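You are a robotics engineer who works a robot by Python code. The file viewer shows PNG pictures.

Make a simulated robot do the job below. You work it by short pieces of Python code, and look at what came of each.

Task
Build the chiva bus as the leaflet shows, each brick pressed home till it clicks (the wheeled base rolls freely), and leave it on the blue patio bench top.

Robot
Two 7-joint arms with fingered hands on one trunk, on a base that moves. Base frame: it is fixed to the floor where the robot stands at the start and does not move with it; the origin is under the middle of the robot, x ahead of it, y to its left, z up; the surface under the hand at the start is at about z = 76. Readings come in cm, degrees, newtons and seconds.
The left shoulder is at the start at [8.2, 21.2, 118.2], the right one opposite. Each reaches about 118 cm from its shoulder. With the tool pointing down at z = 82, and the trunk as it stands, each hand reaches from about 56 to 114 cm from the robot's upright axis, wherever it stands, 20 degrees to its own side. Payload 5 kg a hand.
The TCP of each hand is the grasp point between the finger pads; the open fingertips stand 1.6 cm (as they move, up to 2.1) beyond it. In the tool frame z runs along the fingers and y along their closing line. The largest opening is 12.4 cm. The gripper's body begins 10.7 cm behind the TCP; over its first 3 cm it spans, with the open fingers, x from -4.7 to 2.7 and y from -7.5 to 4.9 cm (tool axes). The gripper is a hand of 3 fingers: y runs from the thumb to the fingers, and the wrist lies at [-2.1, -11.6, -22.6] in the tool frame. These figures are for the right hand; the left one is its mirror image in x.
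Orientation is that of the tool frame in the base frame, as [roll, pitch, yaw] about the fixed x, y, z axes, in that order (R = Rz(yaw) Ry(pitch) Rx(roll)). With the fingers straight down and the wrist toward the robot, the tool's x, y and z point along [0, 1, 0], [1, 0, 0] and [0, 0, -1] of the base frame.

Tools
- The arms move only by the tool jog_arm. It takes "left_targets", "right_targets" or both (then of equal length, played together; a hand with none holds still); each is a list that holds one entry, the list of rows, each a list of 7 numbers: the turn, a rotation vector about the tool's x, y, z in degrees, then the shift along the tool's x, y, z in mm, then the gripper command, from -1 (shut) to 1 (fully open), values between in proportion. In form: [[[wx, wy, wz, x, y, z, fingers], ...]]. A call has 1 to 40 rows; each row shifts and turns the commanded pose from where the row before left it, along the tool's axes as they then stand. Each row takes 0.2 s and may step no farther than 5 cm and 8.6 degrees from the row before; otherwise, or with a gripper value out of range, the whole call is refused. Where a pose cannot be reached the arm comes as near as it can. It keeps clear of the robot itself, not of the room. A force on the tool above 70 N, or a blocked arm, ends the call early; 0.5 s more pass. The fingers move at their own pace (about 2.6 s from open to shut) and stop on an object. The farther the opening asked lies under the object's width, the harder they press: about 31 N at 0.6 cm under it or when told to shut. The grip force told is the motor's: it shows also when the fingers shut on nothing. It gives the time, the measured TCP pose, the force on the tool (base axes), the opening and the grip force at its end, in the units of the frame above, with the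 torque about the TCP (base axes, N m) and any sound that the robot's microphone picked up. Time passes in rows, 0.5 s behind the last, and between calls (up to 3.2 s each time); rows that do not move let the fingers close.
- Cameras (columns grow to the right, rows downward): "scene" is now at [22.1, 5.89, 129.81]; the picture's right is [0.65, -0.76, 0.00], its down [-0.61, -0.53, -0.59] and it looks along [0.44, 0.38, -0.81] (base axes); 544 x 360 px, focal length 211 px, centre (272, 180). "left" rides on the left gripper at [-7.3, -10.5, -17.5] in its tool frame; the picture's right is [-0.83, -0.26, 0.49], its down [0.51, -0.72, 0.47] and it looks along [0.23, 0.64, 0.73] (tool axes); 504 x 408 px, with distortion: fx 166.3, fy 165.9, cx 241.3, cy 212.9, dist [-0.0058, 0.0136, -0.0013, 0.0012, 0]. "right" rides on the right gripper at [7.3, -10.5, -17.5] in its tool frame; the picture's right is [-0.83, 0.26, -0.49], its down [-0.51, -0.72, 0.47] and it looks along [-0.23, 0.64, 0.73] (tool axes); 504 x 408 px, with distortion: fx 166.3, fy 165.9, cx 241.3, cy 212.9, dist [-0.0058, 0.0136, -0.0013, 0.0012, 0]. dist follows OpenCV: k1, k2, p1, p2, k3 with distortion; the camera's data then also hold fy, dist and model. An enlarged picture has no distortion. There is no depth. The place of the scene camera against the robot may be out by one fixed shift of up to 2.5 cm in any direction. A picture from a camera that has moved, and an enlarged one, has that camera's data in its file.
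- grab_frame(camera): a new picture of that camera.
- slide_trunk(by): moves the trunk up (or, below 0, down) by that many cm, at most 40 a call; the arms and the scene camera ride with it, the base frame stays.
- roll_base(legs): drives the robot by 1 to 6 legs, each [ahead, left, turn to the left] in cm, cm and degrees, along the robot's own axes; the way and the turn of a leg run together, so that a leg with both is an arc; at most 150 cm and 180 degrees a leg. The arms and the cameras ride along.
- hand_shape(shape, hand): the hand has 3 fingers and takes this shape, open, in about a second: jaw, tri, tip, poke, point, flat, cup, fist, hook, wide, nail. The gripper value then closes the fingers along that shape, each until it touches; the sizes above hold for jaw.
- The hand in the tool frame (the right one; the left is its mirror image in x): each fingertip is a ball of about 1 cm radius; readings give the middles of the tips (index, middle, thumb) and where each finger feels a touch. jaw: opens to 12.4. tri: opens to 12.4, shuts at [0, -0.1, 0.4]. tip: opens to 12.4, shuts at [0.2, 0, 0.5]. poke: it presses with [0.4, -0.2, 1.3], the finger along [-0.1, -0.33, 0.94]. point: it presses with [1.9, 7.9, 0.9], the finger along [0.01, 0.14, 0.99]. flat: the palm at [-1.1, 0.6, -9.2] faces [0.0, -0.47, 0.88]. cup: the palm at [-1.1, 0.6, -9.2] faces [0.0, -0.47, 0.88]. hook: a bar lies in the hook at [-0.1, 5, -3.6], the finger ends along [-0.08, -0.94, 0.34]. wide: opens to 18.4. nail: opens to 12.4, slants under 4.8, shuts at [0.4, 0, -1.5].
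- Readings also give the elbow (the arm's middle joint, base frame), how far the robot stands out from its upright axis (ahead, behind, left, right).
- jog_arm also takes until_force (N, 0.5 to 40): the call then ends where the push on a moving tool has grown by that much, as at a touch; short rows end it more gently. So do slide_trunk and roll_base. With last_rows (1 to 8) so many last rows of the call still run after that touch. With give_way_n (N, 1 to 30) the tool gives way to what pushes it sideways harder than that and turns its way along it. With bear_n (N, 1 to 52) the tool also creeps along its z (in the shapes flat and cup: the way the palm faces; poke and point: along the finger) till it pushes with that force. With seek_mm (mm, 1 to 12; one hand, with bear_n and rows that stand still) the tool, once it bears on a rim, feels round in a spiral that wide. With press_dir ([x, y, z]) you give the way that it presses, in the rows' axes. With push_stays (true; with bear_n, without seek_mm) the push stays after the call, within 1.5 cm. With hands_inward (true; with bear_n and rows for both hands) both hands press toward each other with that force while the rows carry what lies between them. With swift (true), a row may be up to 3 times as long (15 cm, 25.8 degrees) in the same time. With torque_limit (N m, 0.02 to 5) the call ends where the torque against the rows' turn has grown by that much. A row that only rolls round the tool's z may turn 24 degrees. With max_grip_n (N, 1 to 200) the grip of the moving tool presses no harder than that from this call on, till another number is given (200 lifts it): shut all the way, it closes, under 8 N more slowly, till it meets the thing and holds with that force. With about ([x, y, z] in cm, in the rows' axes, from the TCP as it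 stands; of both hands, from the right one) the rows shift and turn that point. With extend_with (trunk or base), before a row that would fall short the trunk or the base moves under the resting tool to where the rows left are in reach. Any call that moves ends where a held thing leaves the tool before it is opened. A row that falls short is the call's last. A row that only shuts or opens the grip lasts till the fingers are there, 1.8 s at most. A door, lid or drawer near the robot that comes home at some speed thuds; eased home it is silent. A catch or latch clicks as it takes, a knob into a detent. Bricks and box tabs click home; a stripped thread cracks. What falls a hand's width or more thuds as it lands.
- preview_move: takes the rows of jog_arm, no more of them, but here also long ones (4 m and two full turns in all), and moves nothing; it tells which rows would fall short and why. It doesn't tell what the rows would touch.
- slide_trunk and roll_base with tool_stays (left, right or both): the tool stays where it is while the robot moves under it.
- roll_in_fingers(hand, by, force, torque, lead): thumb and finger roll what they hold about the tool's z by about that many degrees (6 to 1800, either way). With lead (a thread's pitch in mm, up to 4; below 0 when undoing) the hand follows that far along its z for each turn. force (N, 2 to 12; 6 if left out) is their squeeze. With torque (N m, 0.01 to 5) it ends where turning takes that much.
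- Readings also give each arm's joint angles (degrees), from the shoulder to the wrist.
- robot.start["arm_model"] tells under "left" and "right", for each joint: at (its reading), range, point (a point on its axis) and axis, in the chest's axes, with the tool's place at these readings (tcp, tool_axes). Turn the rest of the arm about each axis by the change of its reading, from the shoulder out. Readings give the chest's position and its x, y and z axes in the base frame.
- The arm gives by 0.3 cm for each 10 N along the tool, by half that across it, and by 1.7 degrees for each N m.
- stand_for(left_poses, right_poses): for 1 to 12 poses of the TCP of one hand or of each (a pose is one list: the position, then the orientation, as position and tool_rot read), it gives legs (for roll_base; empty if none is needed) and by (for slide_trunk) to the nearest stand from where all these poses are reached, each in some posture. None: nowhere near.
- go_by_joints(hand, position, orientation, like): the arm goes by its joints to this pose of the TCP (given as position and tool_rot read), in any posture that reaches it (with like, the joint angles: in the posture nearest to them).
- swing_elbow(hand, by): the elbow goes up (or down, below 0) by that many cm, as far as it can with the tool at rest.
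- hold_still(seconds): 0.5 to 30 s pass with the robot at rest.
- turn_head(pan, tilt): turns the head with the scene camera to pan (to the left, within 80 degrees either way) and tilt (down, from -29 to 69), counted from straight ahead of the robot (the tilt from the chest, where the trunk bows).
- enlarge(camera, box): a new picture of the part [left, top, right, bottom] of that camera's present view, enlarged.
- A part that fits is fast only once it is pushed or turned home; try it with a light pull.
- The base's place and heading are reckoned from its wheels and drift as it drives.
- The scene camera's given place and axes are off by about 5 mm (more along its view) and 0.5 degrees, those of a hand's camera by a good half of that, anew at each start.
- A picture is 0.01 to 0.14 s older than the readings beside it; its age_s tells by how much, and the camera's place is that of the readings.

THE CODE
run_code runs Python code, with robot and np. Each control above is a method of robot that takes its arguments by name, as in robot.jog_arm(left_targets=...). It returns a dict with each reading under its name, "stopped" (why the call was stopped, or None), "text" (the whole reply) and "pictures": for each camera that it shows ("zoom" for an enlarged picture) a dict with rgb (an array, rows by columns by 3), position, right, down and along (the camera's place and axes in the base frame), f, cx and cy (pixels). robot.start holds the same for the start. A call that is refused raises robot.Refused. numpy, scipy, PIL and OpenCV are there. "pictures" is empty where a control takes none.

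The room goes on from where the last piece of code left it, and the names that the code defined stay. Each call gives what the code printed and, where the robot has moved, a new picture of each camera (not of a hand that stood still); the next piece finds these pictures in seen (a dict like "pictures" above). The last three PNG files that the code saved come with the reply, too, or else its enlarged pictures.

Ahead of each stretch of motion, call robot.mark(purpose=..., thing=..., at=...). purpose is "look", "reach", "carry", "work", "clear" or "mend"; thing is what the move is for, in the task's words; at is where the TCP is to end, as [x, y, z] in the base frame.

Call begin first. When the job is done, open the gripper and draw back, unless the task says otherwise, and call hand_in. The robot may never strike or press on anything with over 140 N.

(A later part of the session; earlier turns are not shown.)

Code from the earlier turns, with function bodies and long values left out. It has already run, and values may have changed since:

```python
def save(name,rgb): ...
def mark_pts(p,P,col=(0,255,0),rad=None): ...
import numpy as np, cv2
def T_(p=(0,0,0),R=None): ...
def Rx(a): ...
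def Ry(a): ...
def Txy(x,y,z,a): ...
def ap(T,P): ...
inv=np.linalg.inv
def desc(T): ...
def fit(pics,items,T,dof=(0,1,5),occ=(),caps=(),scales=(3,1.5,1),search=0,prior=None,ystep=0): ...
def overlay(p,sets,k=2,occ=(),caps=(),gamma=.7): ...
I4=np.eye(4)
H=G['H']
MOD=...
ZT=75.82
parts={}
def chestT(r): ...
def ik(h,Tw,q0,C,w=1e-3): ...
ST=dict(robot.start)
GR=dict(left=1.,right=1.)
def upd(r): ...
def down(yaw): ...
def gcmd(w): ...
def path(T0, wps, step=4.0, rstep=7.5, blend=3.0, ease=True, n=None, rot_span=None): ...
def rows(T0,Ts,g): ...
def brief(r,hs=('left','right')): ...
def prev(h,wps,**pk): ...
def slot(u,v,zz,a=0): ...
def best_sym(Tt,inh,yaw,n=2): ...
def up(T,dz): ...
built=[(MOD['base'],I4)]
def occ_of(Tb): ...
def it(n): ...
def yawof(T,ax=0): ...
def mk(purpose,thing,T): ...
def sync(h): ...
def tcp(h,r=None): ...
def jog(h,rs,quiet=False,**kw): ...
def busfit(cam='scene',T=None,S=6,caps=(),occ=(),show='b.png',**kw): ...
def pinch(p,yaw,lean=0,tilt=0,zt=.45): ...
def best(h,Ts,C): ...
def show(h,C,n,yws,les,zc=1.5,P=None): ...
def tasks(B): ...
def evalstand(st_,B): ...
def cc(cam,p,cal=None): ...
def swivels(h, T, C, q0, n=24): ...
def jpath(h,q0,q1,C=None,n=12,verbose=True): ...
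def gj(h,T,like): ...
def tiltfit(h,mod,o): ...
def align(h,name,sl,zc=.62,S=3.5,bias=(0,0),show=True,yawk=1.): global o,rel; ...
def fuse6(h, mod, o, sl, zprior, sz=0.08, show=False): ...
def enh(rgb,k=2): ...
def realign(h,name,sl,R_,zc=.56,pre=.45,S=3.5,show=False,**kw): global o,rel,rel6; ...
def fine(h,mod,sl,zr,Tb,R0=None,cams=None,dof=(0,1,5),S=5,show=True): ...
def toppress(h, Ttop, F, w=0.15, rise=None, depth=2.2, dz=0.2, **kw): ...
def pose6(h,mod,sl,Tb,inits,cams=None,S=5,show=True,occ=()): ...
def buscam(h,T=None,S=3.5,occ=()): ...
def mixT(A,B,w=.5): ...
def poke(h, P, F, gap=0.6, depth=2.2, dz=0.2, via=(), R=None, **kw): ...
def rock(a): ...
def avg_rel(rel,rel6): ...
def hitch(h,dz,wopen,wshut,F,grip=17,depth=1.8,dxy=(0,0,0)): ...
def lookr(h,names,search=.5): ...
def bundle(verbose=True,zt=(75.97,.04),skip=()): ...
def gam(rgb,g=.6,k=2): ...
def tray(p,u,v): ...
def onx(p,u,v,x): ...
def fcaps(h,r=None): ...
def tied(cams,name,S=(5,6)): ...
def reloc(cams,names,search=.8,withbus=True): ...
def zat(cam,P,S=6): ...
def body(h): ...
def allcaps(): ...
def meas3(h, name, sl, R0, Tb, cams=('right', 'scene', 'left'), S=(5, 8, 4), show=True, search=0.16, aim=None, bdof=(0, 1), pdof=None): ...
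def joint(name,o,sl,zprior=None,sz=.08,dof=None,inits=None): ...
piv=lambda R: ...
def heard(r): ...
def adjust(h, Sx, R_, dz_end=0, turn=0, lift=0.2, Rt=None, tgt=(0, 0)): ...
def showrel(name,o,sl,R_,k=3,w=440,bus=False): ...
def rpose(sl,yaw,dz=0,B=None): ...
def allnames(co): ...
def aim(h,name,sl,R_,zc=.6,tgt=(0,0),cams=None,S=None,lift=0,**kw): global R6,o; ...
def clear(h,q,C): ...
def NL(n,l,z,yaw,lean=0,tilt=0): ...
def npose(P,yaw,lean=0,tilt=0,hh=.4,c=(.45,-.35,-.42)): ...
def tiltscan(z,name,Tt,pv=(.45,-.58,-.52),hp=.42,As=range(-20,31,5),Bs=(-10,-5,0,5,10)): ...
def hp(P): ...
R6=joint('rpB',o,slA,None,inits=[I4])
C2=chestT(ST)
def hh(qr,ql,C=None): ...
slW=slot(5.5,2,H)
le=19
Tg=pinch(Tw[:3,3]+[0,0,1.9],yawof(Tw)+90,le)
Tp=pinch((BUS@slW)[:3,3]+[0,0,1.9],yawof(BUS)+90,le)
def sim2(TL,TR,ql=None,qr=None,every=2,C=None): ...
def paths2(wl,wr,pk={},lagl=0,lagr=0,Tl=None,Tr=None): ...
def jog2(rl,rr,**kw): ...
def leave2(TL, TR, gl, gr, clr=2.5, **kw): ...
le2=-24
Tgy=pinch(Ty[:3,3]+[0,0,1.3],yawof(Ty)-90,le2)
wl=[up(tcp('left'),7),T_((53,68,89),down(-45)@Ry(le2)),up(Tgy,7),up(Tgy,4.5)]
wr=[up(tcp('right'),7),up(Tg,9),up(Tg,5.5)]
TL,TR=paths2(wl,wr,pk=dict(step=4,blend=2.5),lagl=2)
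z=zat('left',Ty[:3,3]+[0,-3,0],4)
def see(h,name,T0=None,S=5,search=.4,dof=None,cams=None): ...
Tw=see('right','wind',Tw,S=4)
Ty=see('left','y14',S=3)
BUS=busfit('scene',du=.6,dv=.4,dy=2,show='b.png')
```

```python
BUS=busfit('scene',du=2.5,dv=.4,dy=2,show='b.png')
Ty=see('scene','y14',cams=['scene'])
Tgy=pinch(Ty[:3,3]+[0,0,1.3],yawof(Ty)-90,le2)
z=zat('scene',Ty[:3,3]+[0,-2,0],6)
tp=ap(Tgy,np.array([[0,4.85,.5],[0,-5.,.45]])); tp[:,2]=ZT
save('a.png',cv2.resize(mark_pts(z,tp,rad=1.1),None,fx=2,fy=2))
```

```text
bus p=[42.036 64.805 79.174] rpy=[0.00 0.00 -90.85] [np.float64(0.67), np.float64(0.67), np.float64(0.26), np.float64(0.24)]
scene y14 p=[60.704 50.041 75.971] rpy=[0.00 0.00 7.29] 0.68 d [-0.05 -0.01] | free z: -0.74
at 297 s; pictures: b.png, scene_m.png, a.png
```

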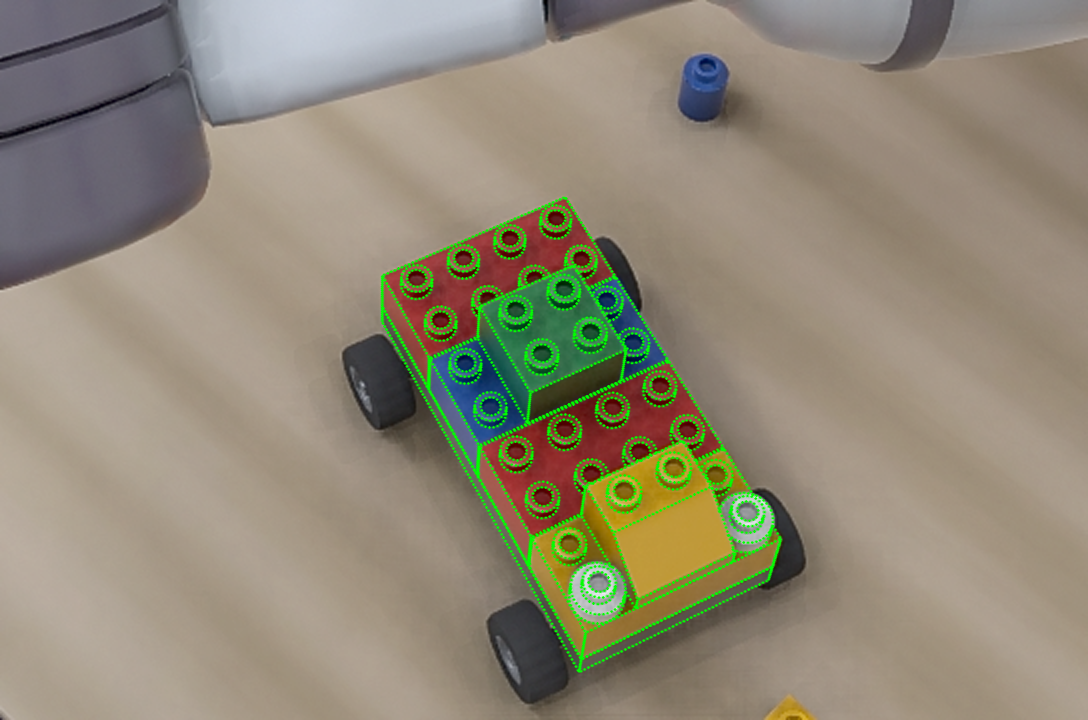

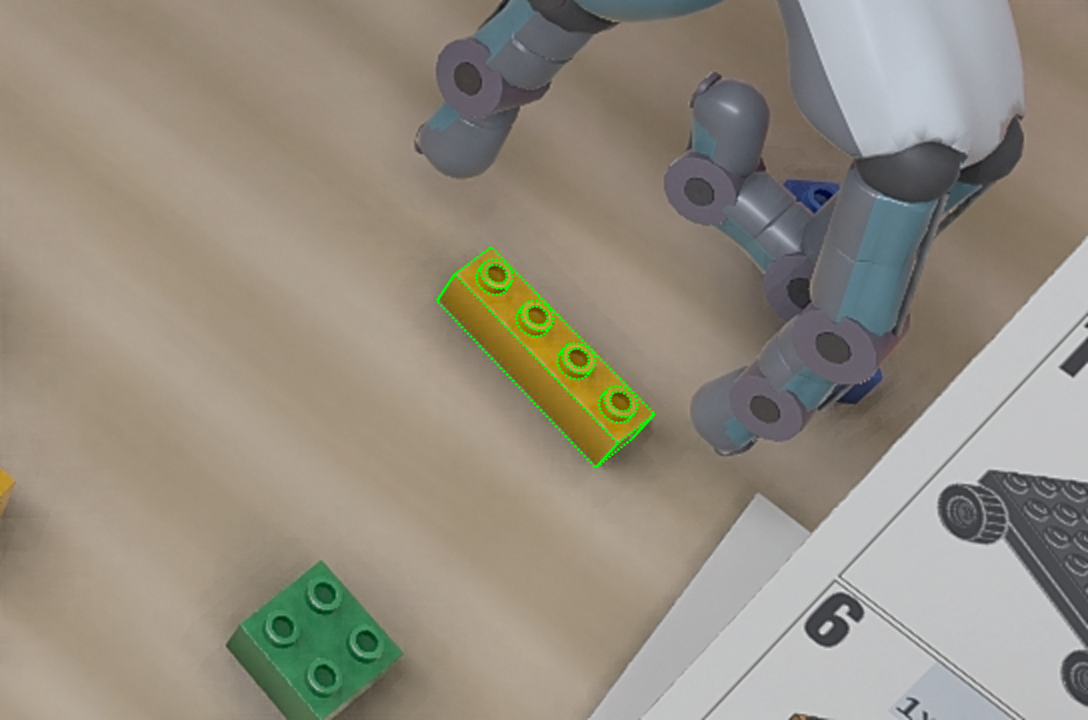

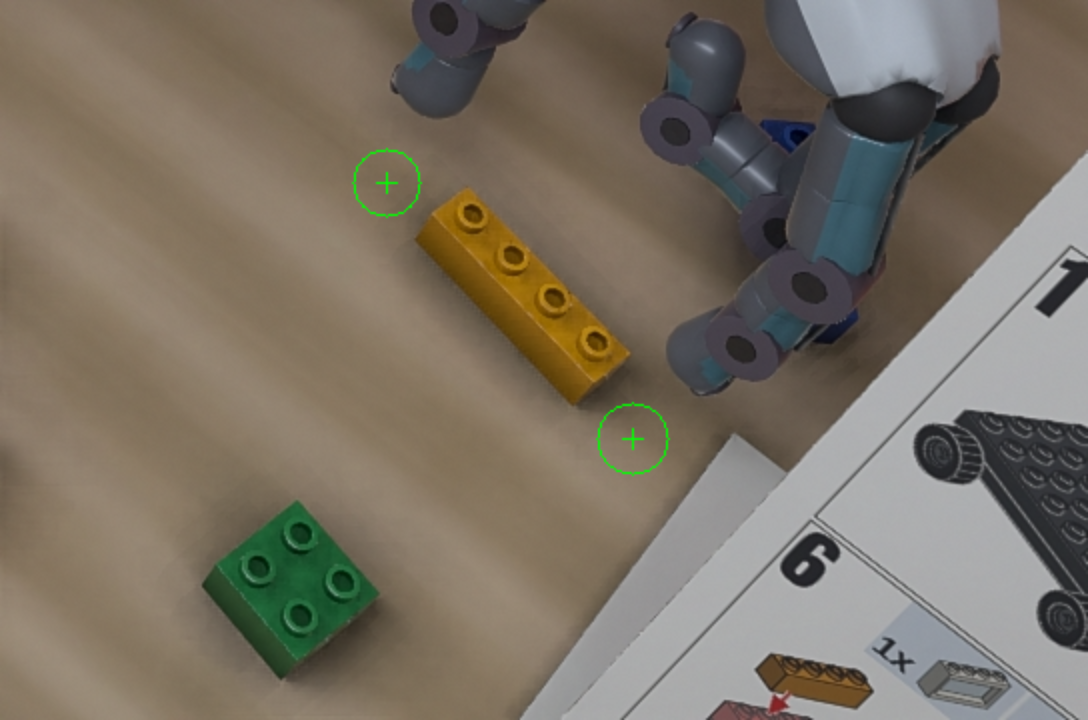

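```python
Tw[:2,3]=(Tw[:2,3]*2+parts['wind'][1][:2,3])/3
Tg=pinch(Tw[:3,3]+[0,0,1.9],yawof(Tw)+90,le); Tgy=pinch(Ty[:3,3]+[0,0,1.33],yawof(Ty)-90,le2)
print(desc(tcp('left')),desc(Tgy))
TL,TR=paths2([up(Tgy,2.8),Tgy],[up(Tg,3.5),Tg],pk=dict(step=1.4,blend=1))
r=jog2(rows(tcp('left'),TL,GR['left']),rows(tcp('right'),TR,GR['right']),until_force=6)
print(np.round(ap(inv(Ty)@tcp('left'),np.array(ST['left_fingertips'])[[0,2]]),2)); print(np.round(ap(inv(Tw)@tcp('right'),np.array(ST['right_fingertips'])[[0,2]]),2))
T2=see('right','wind',Tw,S=4); z=zat('scene',Ty[:3,3]+[0,0,1],7); save('a.png',cv2.resize(mark_pts(z,ap(tcp('left'),np.array(ST['left_fingertips'])[[0,2]]),rad=1),None,fx=2,fy=2))
```

```text
p=[61.022 50.679 82.119] rpy=[-179.94 24.14 7.46] p=[60.886 50.064 77.712] rpy=[180.00 24.00 7.29]
t=299.5 stopped=None
 left p=[61.03, 49.97, 77.63] rot=[-179.9, 24.1, 7.6] F=[0.0, 0.1, 0.2] M=[0.01, 0.01, 0.0] w=8.0 gf=0.1 tips=[[0.06, 4.84, 0.54], [1.29, -0.34, -5.71], [0.0, -5.0, 0.42]] q=[52.5, 19.4, -48.0, 71.7, 82.4, -95.5, -60.4] elbow=[26.64, 69.82, 100.86]
 right p=[40.76, 24.77, 78.3] rot=[179.7, -19.1, -167.2] F=[0.4, 0.0, 0.1] M=[0.01, 0.0, 0.0] w=7.96 gf=0.1 tips=[[-0.05, 4.92, 0.49], [-1.23, -0.43, -5.66], [0.07, -5.13, 0.38]] q=[24.1, 56.9, -50.8, 123.7, 77.6, -57.4, -31.5] elbow=[40.97, -26.58, 107.57]
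  # left joints allow a turn about the tool's z of: [110.0, -140.0]
  # right joints allow a turn about the tool's z of: [120.0, -180.0]
[[ 0.1  -4.99  1.21]
 [ 0.04  4.85  1.36]]
[[ 0.06  4.79  1.73]
 [-0.01 -5.26  1.83]]
right wind p=[40.516 24.787 75.971] rpy=[0.00 0.00 12.75] 0.71 d [ 0.01 -0.07] | free z: -0.18
at 299 s; pictures: scene, right, left, right_m.png, a.png
```

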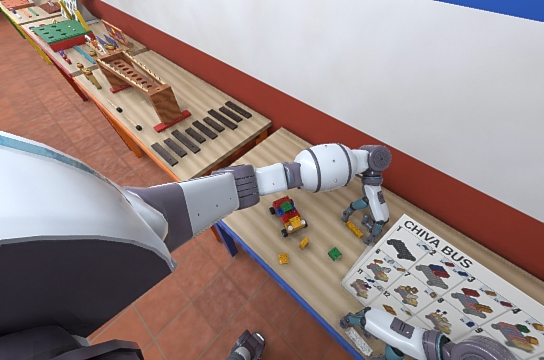

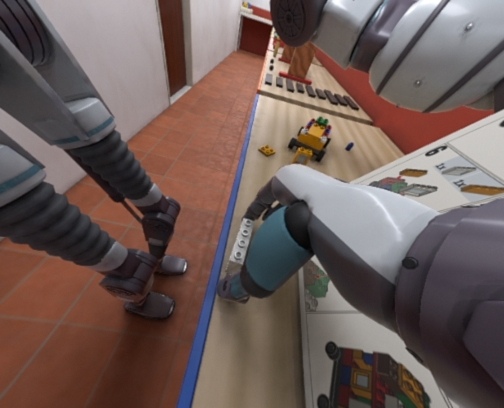

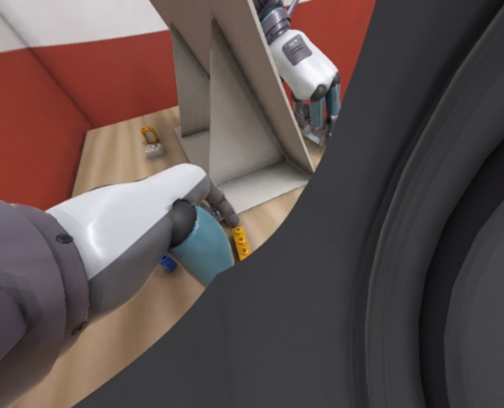

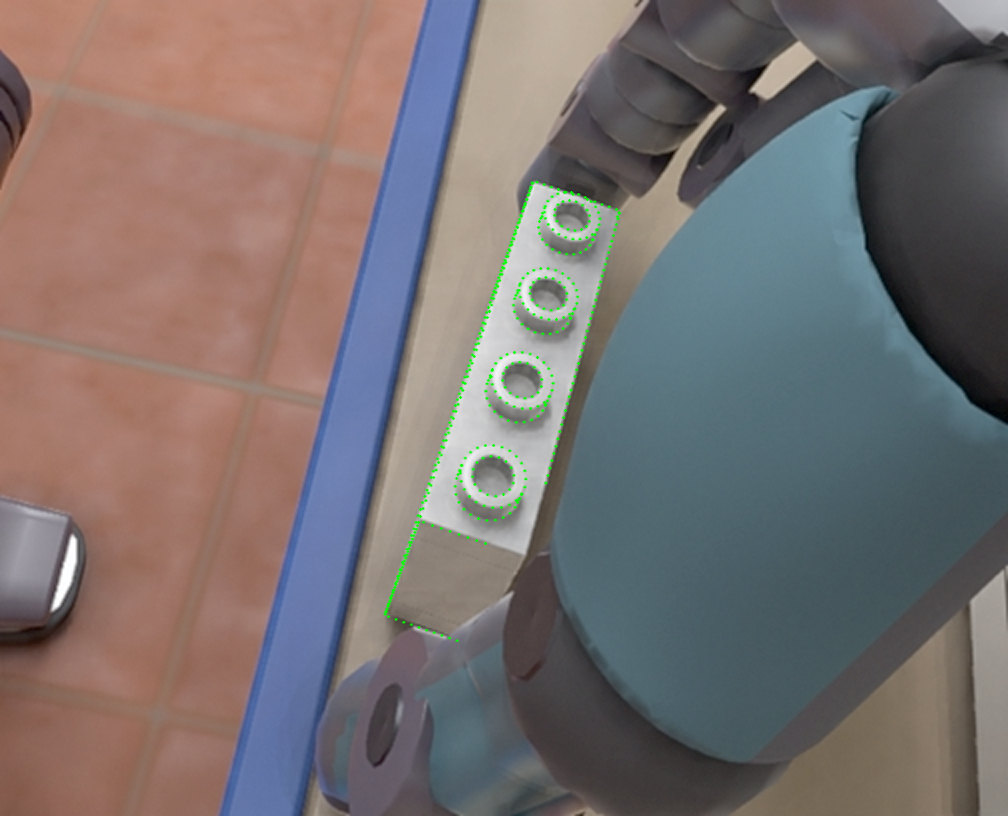

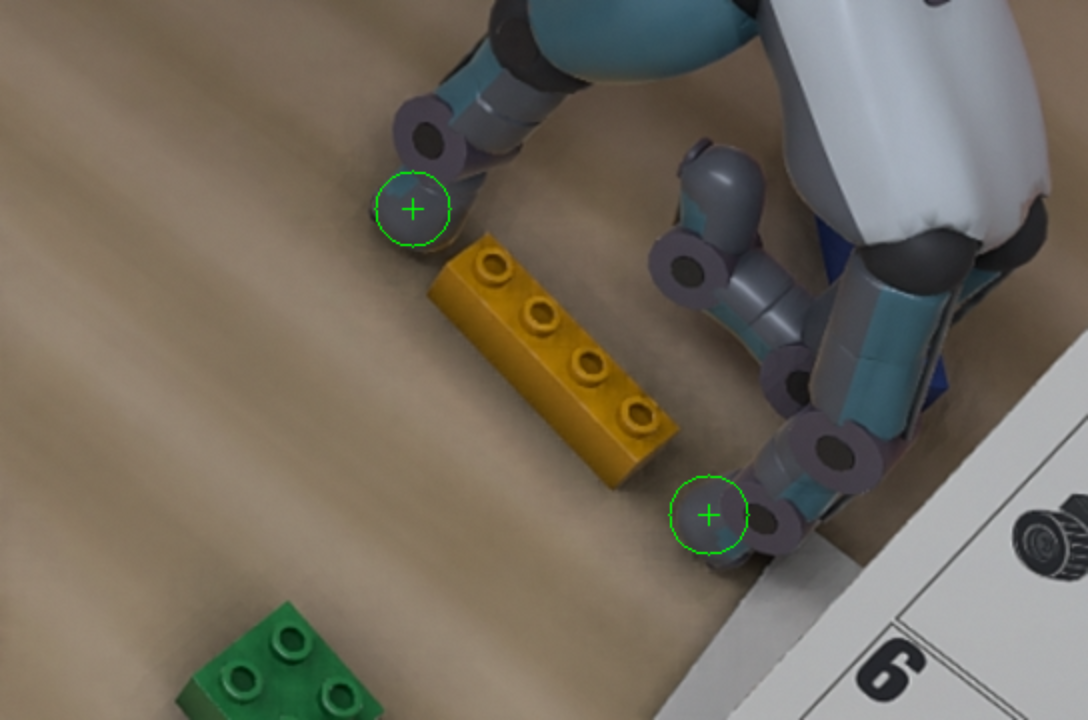

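```python
Tw=T2
r=jog2([[0,0,0,-.6,0,0,gcmd(7.2)],[0,0,0,0,0,0,gcmd(5.4)],[0,0,0,0,0,0,gcmd(5.4)]],[[0,0,0,0,2.2,0,gcmd(7.2)],[0,0,0,0,0,0,gcmd(5.4)],[0,0,0,0,0,0,gcmd(5.4)]],max_grip_n=24)
Tw=see('right','wind',Tw,S=4); Ty2=see('left','y14',Ty,cams=['left','scene'])
inhR=inv(tcp('right'))@Tw; inhL=inv(tcp('left'))@Ty2; print(desc(inhR),desc(inhL))
```

```text
t=301.4 stopped=None
 left p=[61.01, 49.96, 77.64] rot=[-179.8, 24.1, 7.7] F=[-1.5, 0.5, -0.2] M=[-0.01, -0.02, 0.02] w=5.6 gf=14.6 tips=[[0.01, 3.78, 0.54], [1.32, -0.47, -6.74], [0.01, -4.0, 0.42]] q=[52.5, 19.5, -48.0, 71.8, 82.4, -95.5, -60.3] elbow=[26.64, 69.82, 100.86]
 right p=[40.73, 24.98, 78.24] rot=[179.8, -19.1, -167.3] F=[0.0, 0.2, 0.7] M=[0.02, 0.03, 0.01] w=6.13 gf=23.4 tips=[[0.18, 3.45, -0.64], [-1.24, -0.37, -6.69], [-0.07, -4.18, 0.11]] q=[24.2, 56.6, -50.9, 123.7, 77.3, -57.6, -31.1] elbow=[40.9, -26.15, 107.27]
  # left_touch: [[-0.04, 3.09, 0.55], -, [-0.03, -3.19, 0.46]]
  # right_touch: [[0.18, 2.91, -0.69], -, [0.14, -3.34, -0.01]]
  # left joints allow a turn about the tool's z of: [110.0, -140.0]
  # right joints allow a turn about the tool's z of: [120.0, -180.0]
right wind p=[40.681 24.716 75.971] rpy=[0.00 0.00 11.53] 0.56 d [ 0.17 -0.07] | free z: 0.36
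left y14 p=[60.686 49.922 75.971] rpy=[0.00 0.00 7.65] 0.64 d [-0.02 -0.12] | free z: -0.06
scene y14 p=[60.865 49.770 75.971] rpy=[0.00 0.00 7.80] 0.68 d [ 0.16 -0.27] | free z: -0.66
p=[-0.654 -0.334 2.254] rpy=[-179.84 19.01 -178.88] p=[0.481 -0.027 1.691] rpy=[179.85 24.04 -0.02]
at 301 s; pictures: scene, right, left, right_m.png, left_m.png, scene_m.png
```

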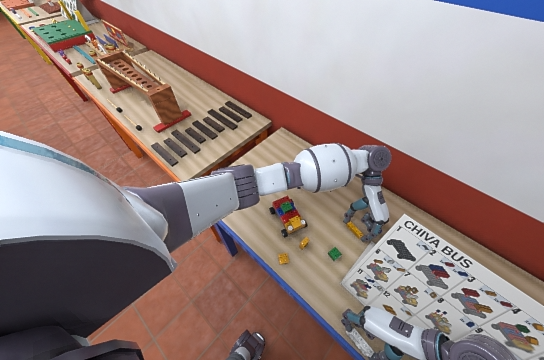

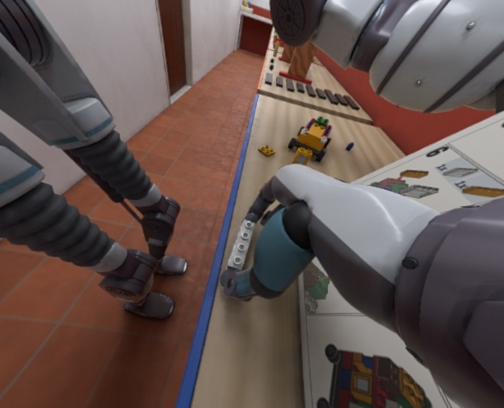

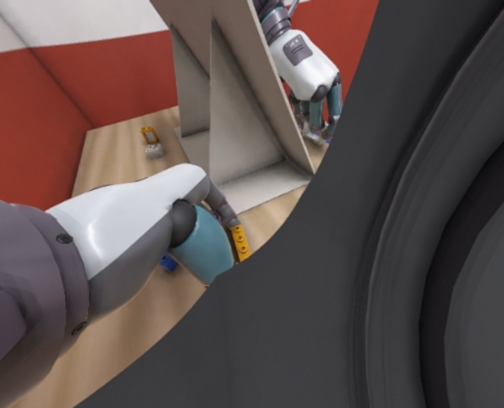

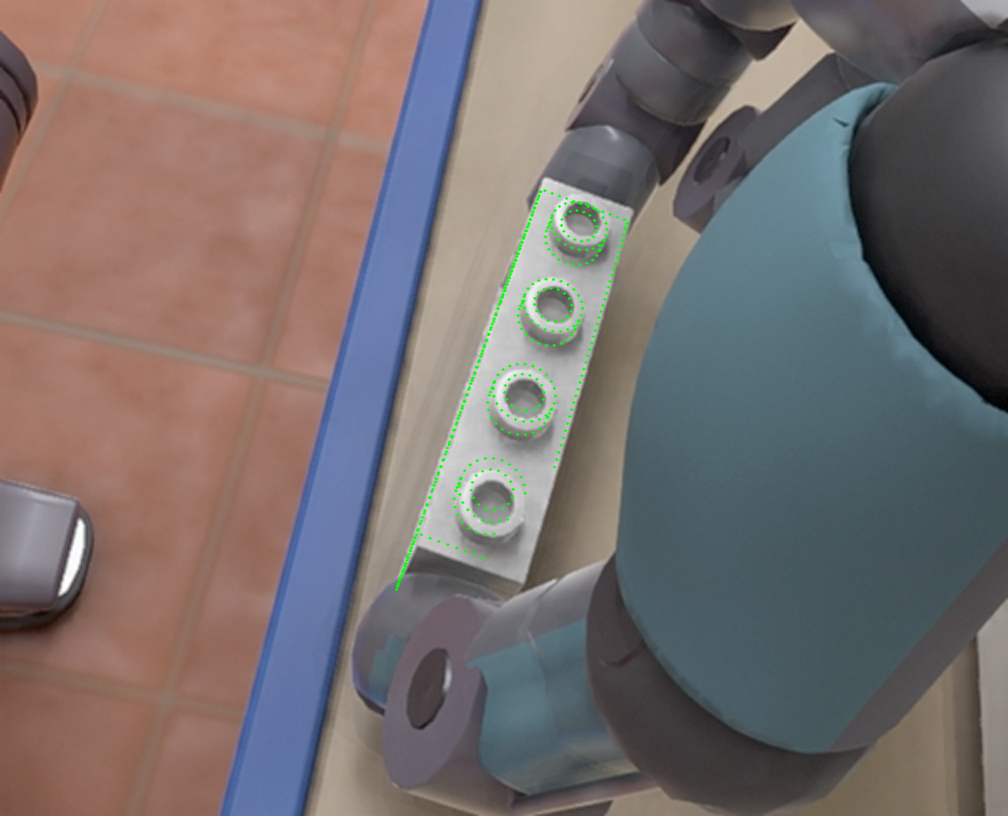

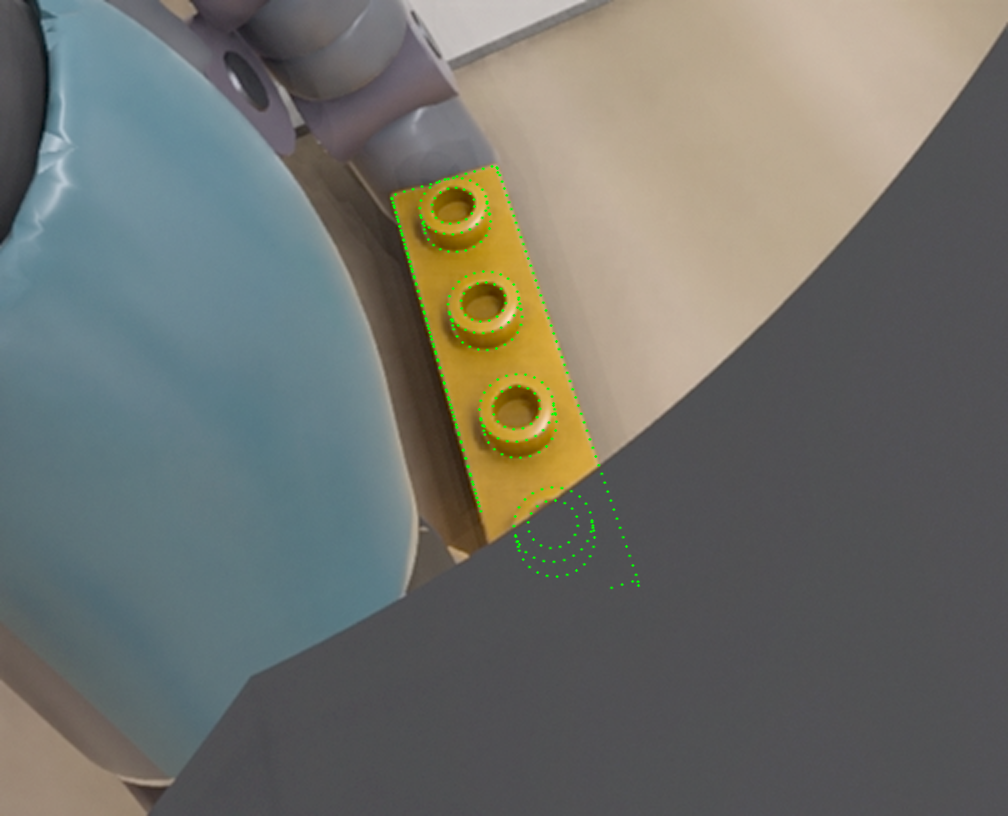

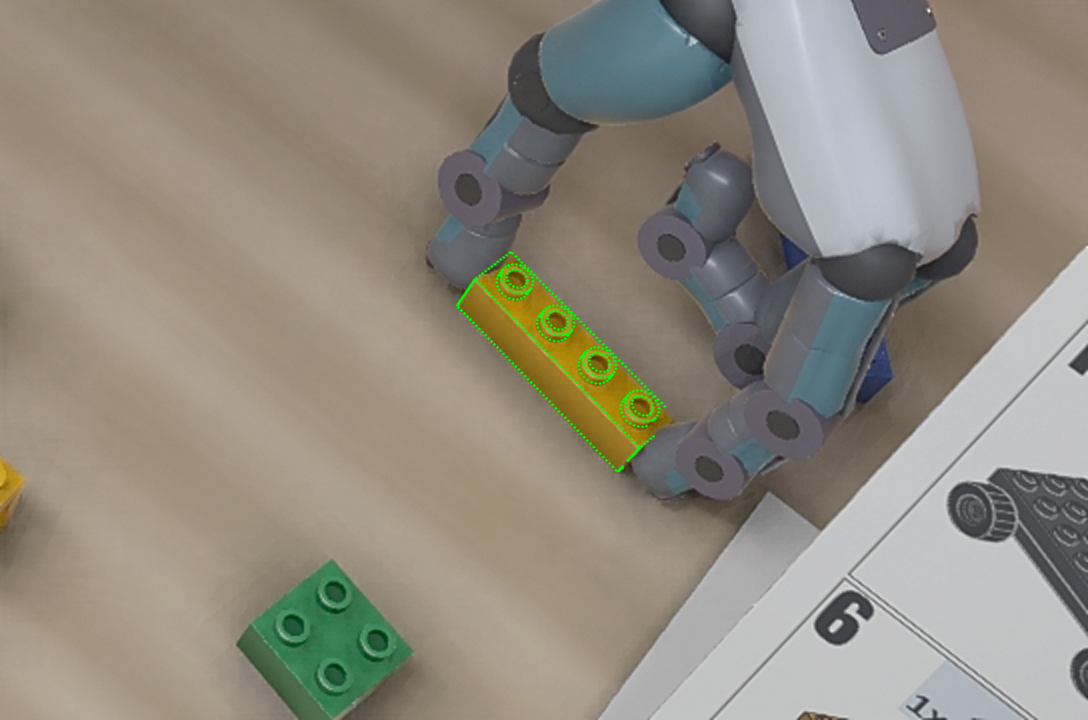

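```python
def fit6(name,T0,cams,S,inits=(I4,),show=True):
    cp=allcaps(); hgt=MOD[parts[name][0]]['h']; ps=[zat(c_,T0[:3,3]+[0,0,hgt/2],s_) for c_,s_ in zip(cams,S)]
    cp=[k for k in cp if min(np.linalg.norm(np.array(k[0])-q['position']) for q in ps)>3]
    out=sorted([fit(ps,it(name),T0@R_,dof=(0,1,2,3,4,5),caps=cp,scales=(3,1.5,1)) for R_ in inits],key=lambda t:-t[1])
    for T,s in out: print(desc(T),round(s,3))
    if show:
        for q in ps: save(q['cam']+'_m.png',overlay(q,[(it(name),out[0][0])],caps=cp))
    return out[0][0]
Tw6=fit6('wind',Tw,['right'],[4],inits=[T_((0,0,.6),Rx(a)) for a in (0,4,8)])
inhR=inv(tcp('right'))@Tw6
def gpose(B,sl,inh_,yaw,n=2):
    return best_sym(B@sl,inh_,yaw,n)@inv(inh_)
slY=slot(.5,2,H); yb=yawof(BUS)
GW=gpose(BUS,slW,inhR,yb+90); GY=gpose(BUS,slY,inhL,yb+90); print(desc(GW),desc(GY))
offW=T_(BUS[:3,:3]@np.array([-.45,0,0]))
wl=[up(tcp('left'),8),T_((54,70,90),down(-45)@Ry(le2)),up(T_((0,3,0))@GY,6)]
wr=[up(tcp('right'),8),up(offW@GW,7),up(offW@GW,3.2)]
TL,TR=paths2(wl,wr,pk=dict(step=4,blend=2.5),lagr=3); ql,qr=sim2(TL,TR)
```

```text
p=[40.668 24.509 76.594] rpy=[2.80 0.71 11.88] 0.709
p=[40.655 24.557 76.549] rpy=[3.12 0.76 11.85] 0.709
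p=[40.653 24.575 76.522] rpy=[3.15 0.79 11.90] 0.705
p=[42.609 62.250 82.791] rpy=[-177.26 -18.31 89.00] p=[42.154 70.654 82.835] rpy=[-179.85 24.04 89.19]
0 [61. 50. 79.] [41. 25. 78.] e 0.0 0.0 [(7.5, 'back wall/wr'), (5.3, 'leaflet/wr'), (23.2, 'hand/hand')]
2 [61. 50. 84.] [41. 25. 78.] e 0.0 0.0 [(7.3, 'back wall/wr'), (5.3, 'leaflet/wr'), (23.0, 'hand/hand')]
4 [60. 53. 86.] [41. 25. 84.] e 0.0 0.0 [(8.3, 'back wall/wr'), (8.0, 'leaflet/wr'), (25.1, 'hand/hand')]
6 [58. 58. 87.] [41. 29. 87.] e 0.0 0.0 [(9.9, 'back wall/wr'), (9.5, 'leaflet/hand'), (25.8, 'hand/hand')]
8 [56. 63. 88.] [41. 34. 87.] e 0.0 0.0 [(11.8, 'back wall/wr'), (7.9, 'leaflet/hand'), (25.4, 'hand/hand')]
10 [55. 68. 90.] [41. 39. 88.] e 0.0 0.0 [(14.0, 'back wall/wr'), (6.6, 'leaflet/hand'), (25.2, 'hand/hand')]
12 [53. 70. 90.] [42. 44. 88.] e 0.0 0.0 [(17.5, 'back wall/wr'), (6.7, 'leaflet/hand'), (22.7, 'hand/hand')]
14 [50. 71. 90.] [42. 50. 89.] e 0.0 0.0 [(20.0, 'bench/fa'), (8.6, 'leaflet/hand'), (18.8, 'hand/hand')]
16 [47. 72. 89.] [42. 55. 89.] e 0.0 0.0 [(20.3, 'bench/fa'), (11.7, 'leaflet/hand'), (15.1, 'hand/hand')]
18 [45. 73. 89.] [42. 60. 90.] e 0.0 0.0 [(20.7, 'bench/fa'), (12.8, 'bench/el'), (11.7, 'hand/hand')]
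20 [43. 74. 89.] [43. 63. 87.] e 0.0 0.0 [(20.9, 'bench/hand'), (13.0, 'bench/fa'), (6.9, 'cam/cam')]
21 [42. 74. 89.] [43. 63. 86.] e 0.0 0.0 [(20.9, 'bench/hand'), (12.5, 'bench/fa'), (7.0, 'cam/cam')]
worst [(7.3, 'back wall/wr'), (5.3, 'leaflet/wr'), (6.9, 'cam/cam')] [  2.  57.  -1. 116.  79. -56.   0.] [ 20.  -4. -54. 114. -27. -95.  75.]
at 301 s; pictures: right_m.png
```

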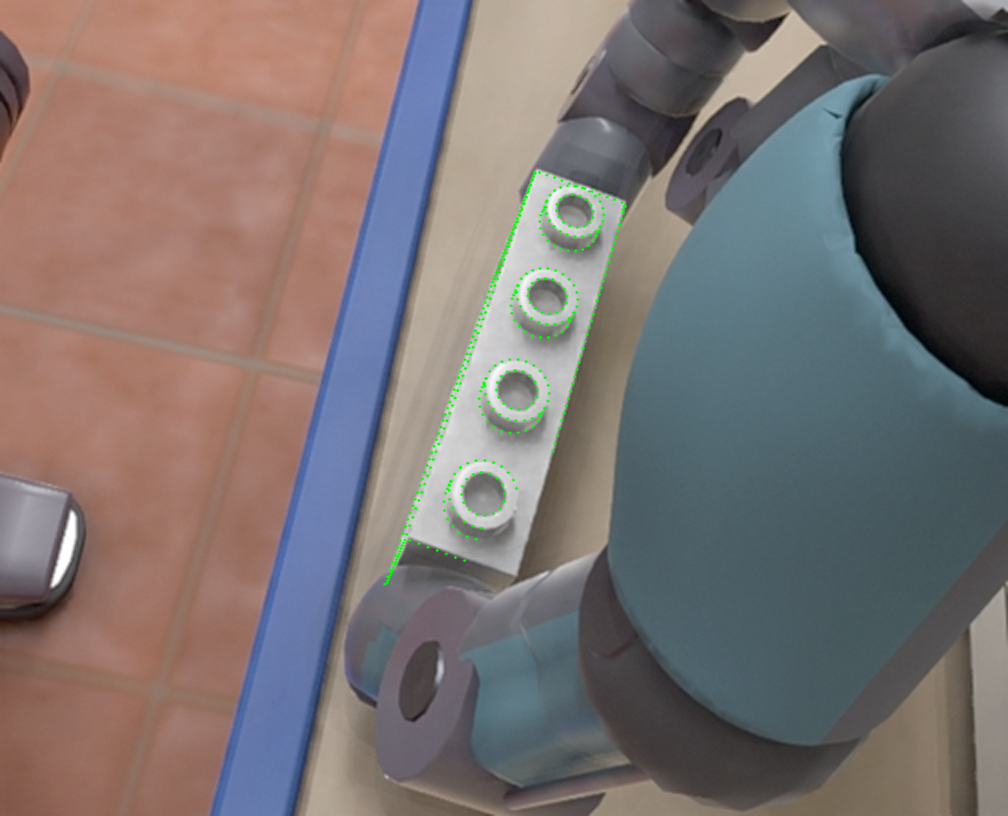

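```python
mk('carry','white windscreen and yellow 1x4 brick',GW)
r=jog2(rows(tcp('left'),TL,GR['left']),rows(tcp('right'),TR,GR['right']))
def relof(h,inh_,B,sl):
    R_=inv(B@sl)@tcp(h)@inh_; return R_@Txy(0,0,0,-180*round(yawof(R_)/180))
Rp=relof('right',inhR,BUS,slW); print(desc(Rp))
o=meas3('right','wind',slW,Rp,BUS,cams=('right','scene','left'),S=(3.5,6,3.5),search=.4,aim=(BUS@slW)[:3,3]+[0,0,3],bdof=(0,1,5))
R6=joint('wind',o,slW,None)
```

```text
t=306.3 stopped=None
 left p=[42.18, 73.51, 88.81] rot=[179.6, 24.1, 88.7] F=[-0.4, -0.4, -0.8] M=[-0.03, -0.01, -0.01] w=5.67 gf=13.4 tips=[[0.01, 3.78, 0.54], [1.3, -0.24, -7.08], [0.03, -4.09, 0.49]] q=[1.7, 59.9, -2.9, 116.3, 80.4, -52.2, 0.4] elbow=[-13.68, 83.61, 110.8]
 right p=[42.53, 62.6, 85.89] rot=[-177.2, -18.4, 88.9] F=[0.2, -0.3, -0.4] M=[-0.02, 0.0, 0.03] w=6.03 gf=24.0 tips=[[0.24, 3.65, -0.68], [-1.22, -0.21, -7.06], [0.23, -4.04, -0.14]] q=[25.2, 0.3, -59.4, 114.2, -22.4, -97.9, 82.2] elbow=[29.13, 13.32, 88.7]
  # left_touch: [[0.07, 3.07, 0.47], -, [0.06, -3.3, 0.38]]
  # right_touch: [[0.23, 3.0, -0.57], -, [0.15, -3.33, -0.12]]
  # left joints allow a turn about the tool's z of: [180.0, -150.0]
  # right joints allow a turn about the tool's z of: [50.0, -120.0]
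p=[-0.194 0.108 2.968] rpy=[0.14 0.08 -0.03]
right rel [-0.15  0.42  2.97] yaw -0.4 sc 0.68 0.64 bus d [-0.13  0.02] dxy/dz [-0.05 -0.46]
Traceback (most recent call last):
  File "code159", line 7, in <module>
    o=meas3('right','wind',slW,Rp,BUS,cams=('right','scene','left'),S=(3.5,6,3.5),search=.4,aim=(BUS@slW)[:3,3]+[0,0,3],bdof=(0,1,5))
  File "code117", line 13, in meas3
    T1,s1=fit([z],item,T2@sl@R0,caps=cpp,occ=occ_of(T2),search=search,dof=pdof or ((0,1) if rnd else (0,1,5)),scales=(2,1.3,1))
          ~~~^^^^^^^^^^^^^^^^^^^^^^^^^^^^^^^^^^^^^^^^^^^^^^^^^^^^^^^^^^^^^^^^^^^^^^^^^^^^^^^^^^^^^^^^^^^^^^^^^^^^^^^^^^^^^^^^^^
ZeroDivisionError: division by zero
at 306 s; pictures: scene, right, left, right_m.png
```

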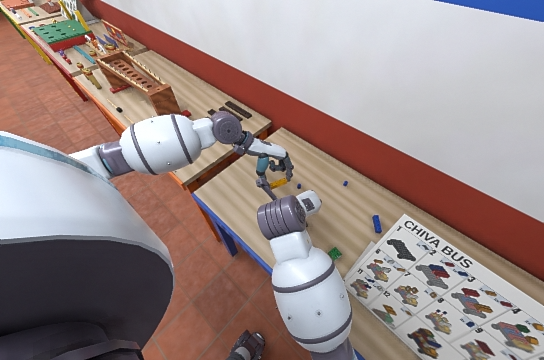

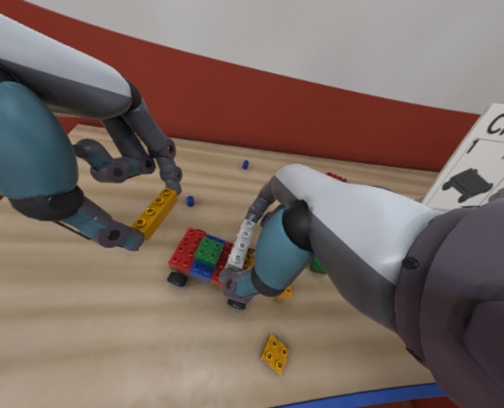

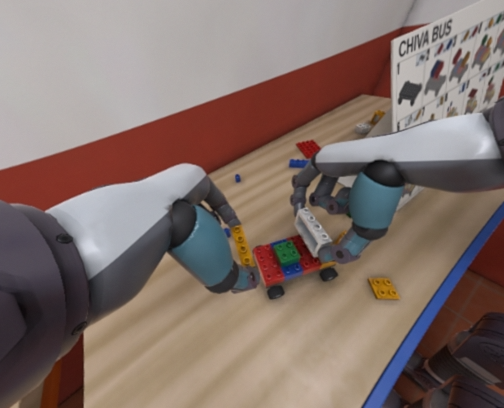

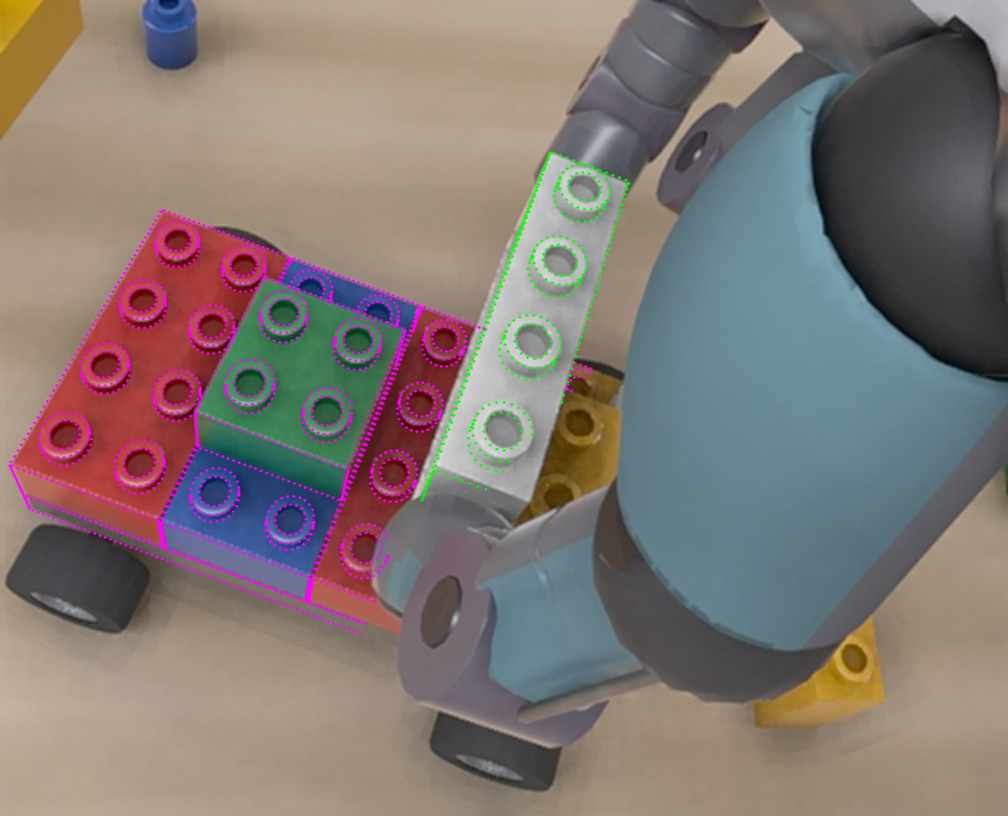

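```python
def M2(name,sl,Rp,cams=('right','left'),S=(3.5,3.5),search=.4,inits=None,zp=None,show=True,**kw):
    global o,R6,BUS
    hgt=MOD[parts[name][0]]['h']
    o=meas3(None,name,sl,Rp,BUS,cams=cams,S=S,search=search,aim=(BUS@sl)[:3,3]*.75+BUS[:3,3]*.25+[0,0,Rp[2,3]*.6+hgt*.5],bdof=(0,1,5),show=False,**kw)
    R6=joint(name,o,sl,zp,inits=inits); BUS=o[0][1].copy()
    if show:
        cp=allcaps()
        for T1,T2,z in o:
            cpp=[k for k in cp if np.linalg.norm(np.array(k[0])-z['position'])>3]; Tq=T2@sl@R6
            save(z['cam']+'_m.png',overlay(z,[(it(name),Tq),(built,T2)],occ=[(it(name)[0][0],Tq)]+occ_of(T2),caps=cpp))
    return R6
R6=M2('wind',slW,Rp,inits=[I4,Txy(0,-.2,.3,0)@T_((0,0,0),Rx(3))])
```

```text
right rel [-0.15  0.42  2.97] yaw -0.4 sc 0.67 0.64 bus d [-0.13  0.03] dxy/dz [-0.05 -0.46]
left rel [-0.15  0.47  2.97] yaw -0.4 sc 0.69 0.63 bus d [0.01 0.23] dxy/dz [-0.49 -0.48]
  joint p=[-0.286 0.365 2.982] rpy=[-0.86 1.98 -0.51] 0.72
  joint p=[-0.283 0.367 2.983] rpy=[-0.80 1.95 -0.47] 0.72
at 306 s; pictures: right_m.png, left_m.png
```

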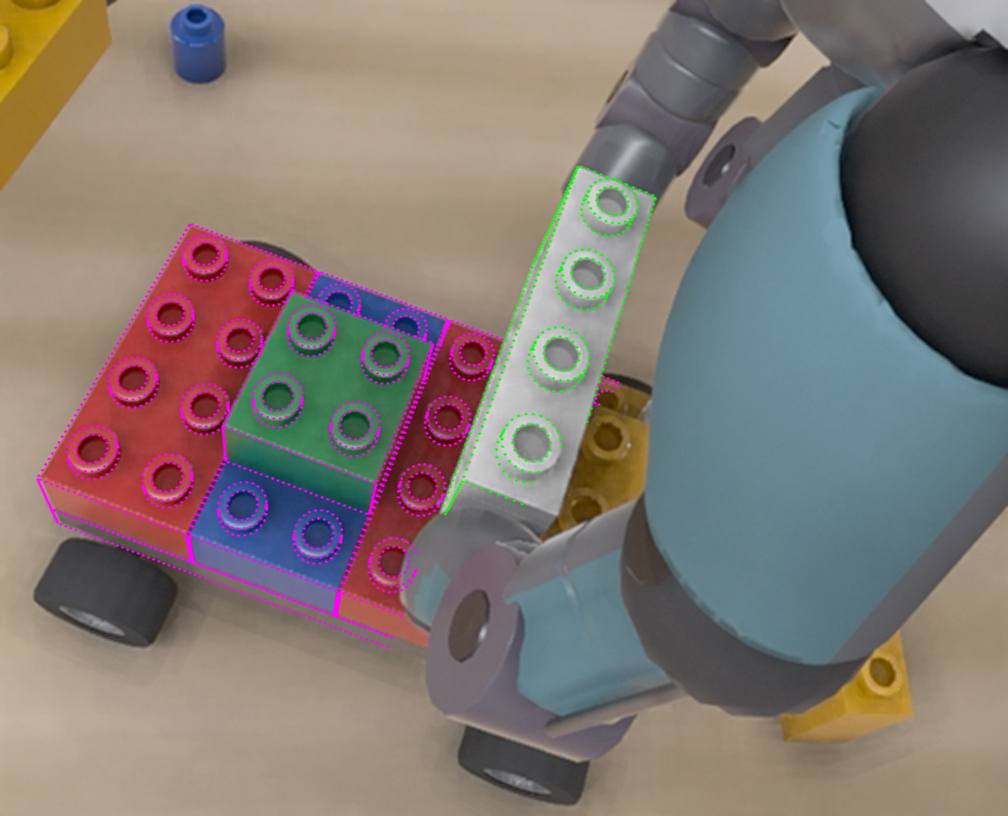

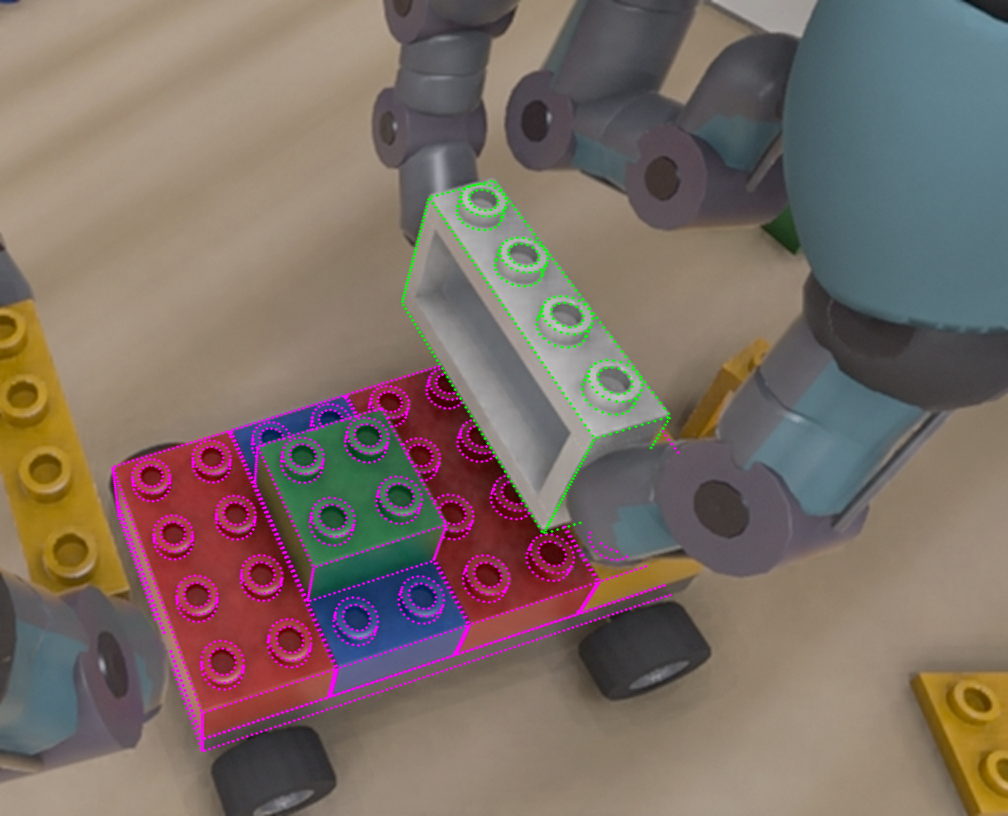

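```python
def lower(h,name,sl,R_,zc=.68,tgt=(0,0),first=.45,step=.8,**kw):
    # level and centre the held part on the way down; most of the correction is done in the upper part
    Sx=o[0][1]@sl; g0=tcp(h); Tn=Sx@R_; g1=Sx@Txy(tgt[0],tgt[1],zc,0)@inv(Tn)@g0; dz=R_[2,3]-zc
    Ts=path(g0,[up(g1,dz*(1-first)),g1] if dz>.8 else [g1],step=step,rstep=3,blend=.3)
    r=jog(h,rows(g0,Ts,GR[h]),**kw)
    Rp=inv(Sx)@tcp(h)@inv(g0)@Sx@R_; print('  by arm',desc(Rp)); return Rp
Rp=lower('right','wind',slW,R6,zc=.72,tgt=(-.17,0),first=.25)
R6=M2('wind',slW,Rp,search=.24)
```

```text
t=307.6 stopped=None
 right p=[42.35, 62.5, 83.61] rot=[-178.1, -16.1, 89.7] F=[0.1, 0.1, -0.6] M=[0.02, -0.01, -0.05] w=6.09 gf=24.0 tips=[[0.03, 3.65, -0.6], [-1.22, -0.21, -7.06], [0.24, -3.99, -0.12]] q=[24.7, 0.4, -60.4, 111.9, -23.6, -97.2, 82.0] elbow=[28.55, 13.31, 88.57]
  # left_touch: [[0.0, 3.04, 0.49], -, [0.08, -3.34, 0.45]]
  # right_touch: [[0.05, 3.07, -0.61], -, [0.2, -3.31, -0.09]]
  # right joints allow a turn about the tool's z of: [50.0, -120.0]
  by arm p=[-0.231 -0.076 0.768] rpy=[-0.20 -0.29 -0.02]
right rel [-0.12  0.08  0.77] yaw 0.4 sc 0.72 0.66 bus d [-0.13  0.11] dxy/dz [-0.08 -0.47]
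left rel [-0.14  0.12  0.77] yaw 0.2 sc 0.73 0.63 bus d [0.13 0.15] dxy/dz [-0.45 -0.43]
  joint p=[-0.075 0.113 0.678] rpy=[-0.57 -0.70 0.33] 0.742
at 308 s; pictures: scene, right, right_m.png, left_m.png
```

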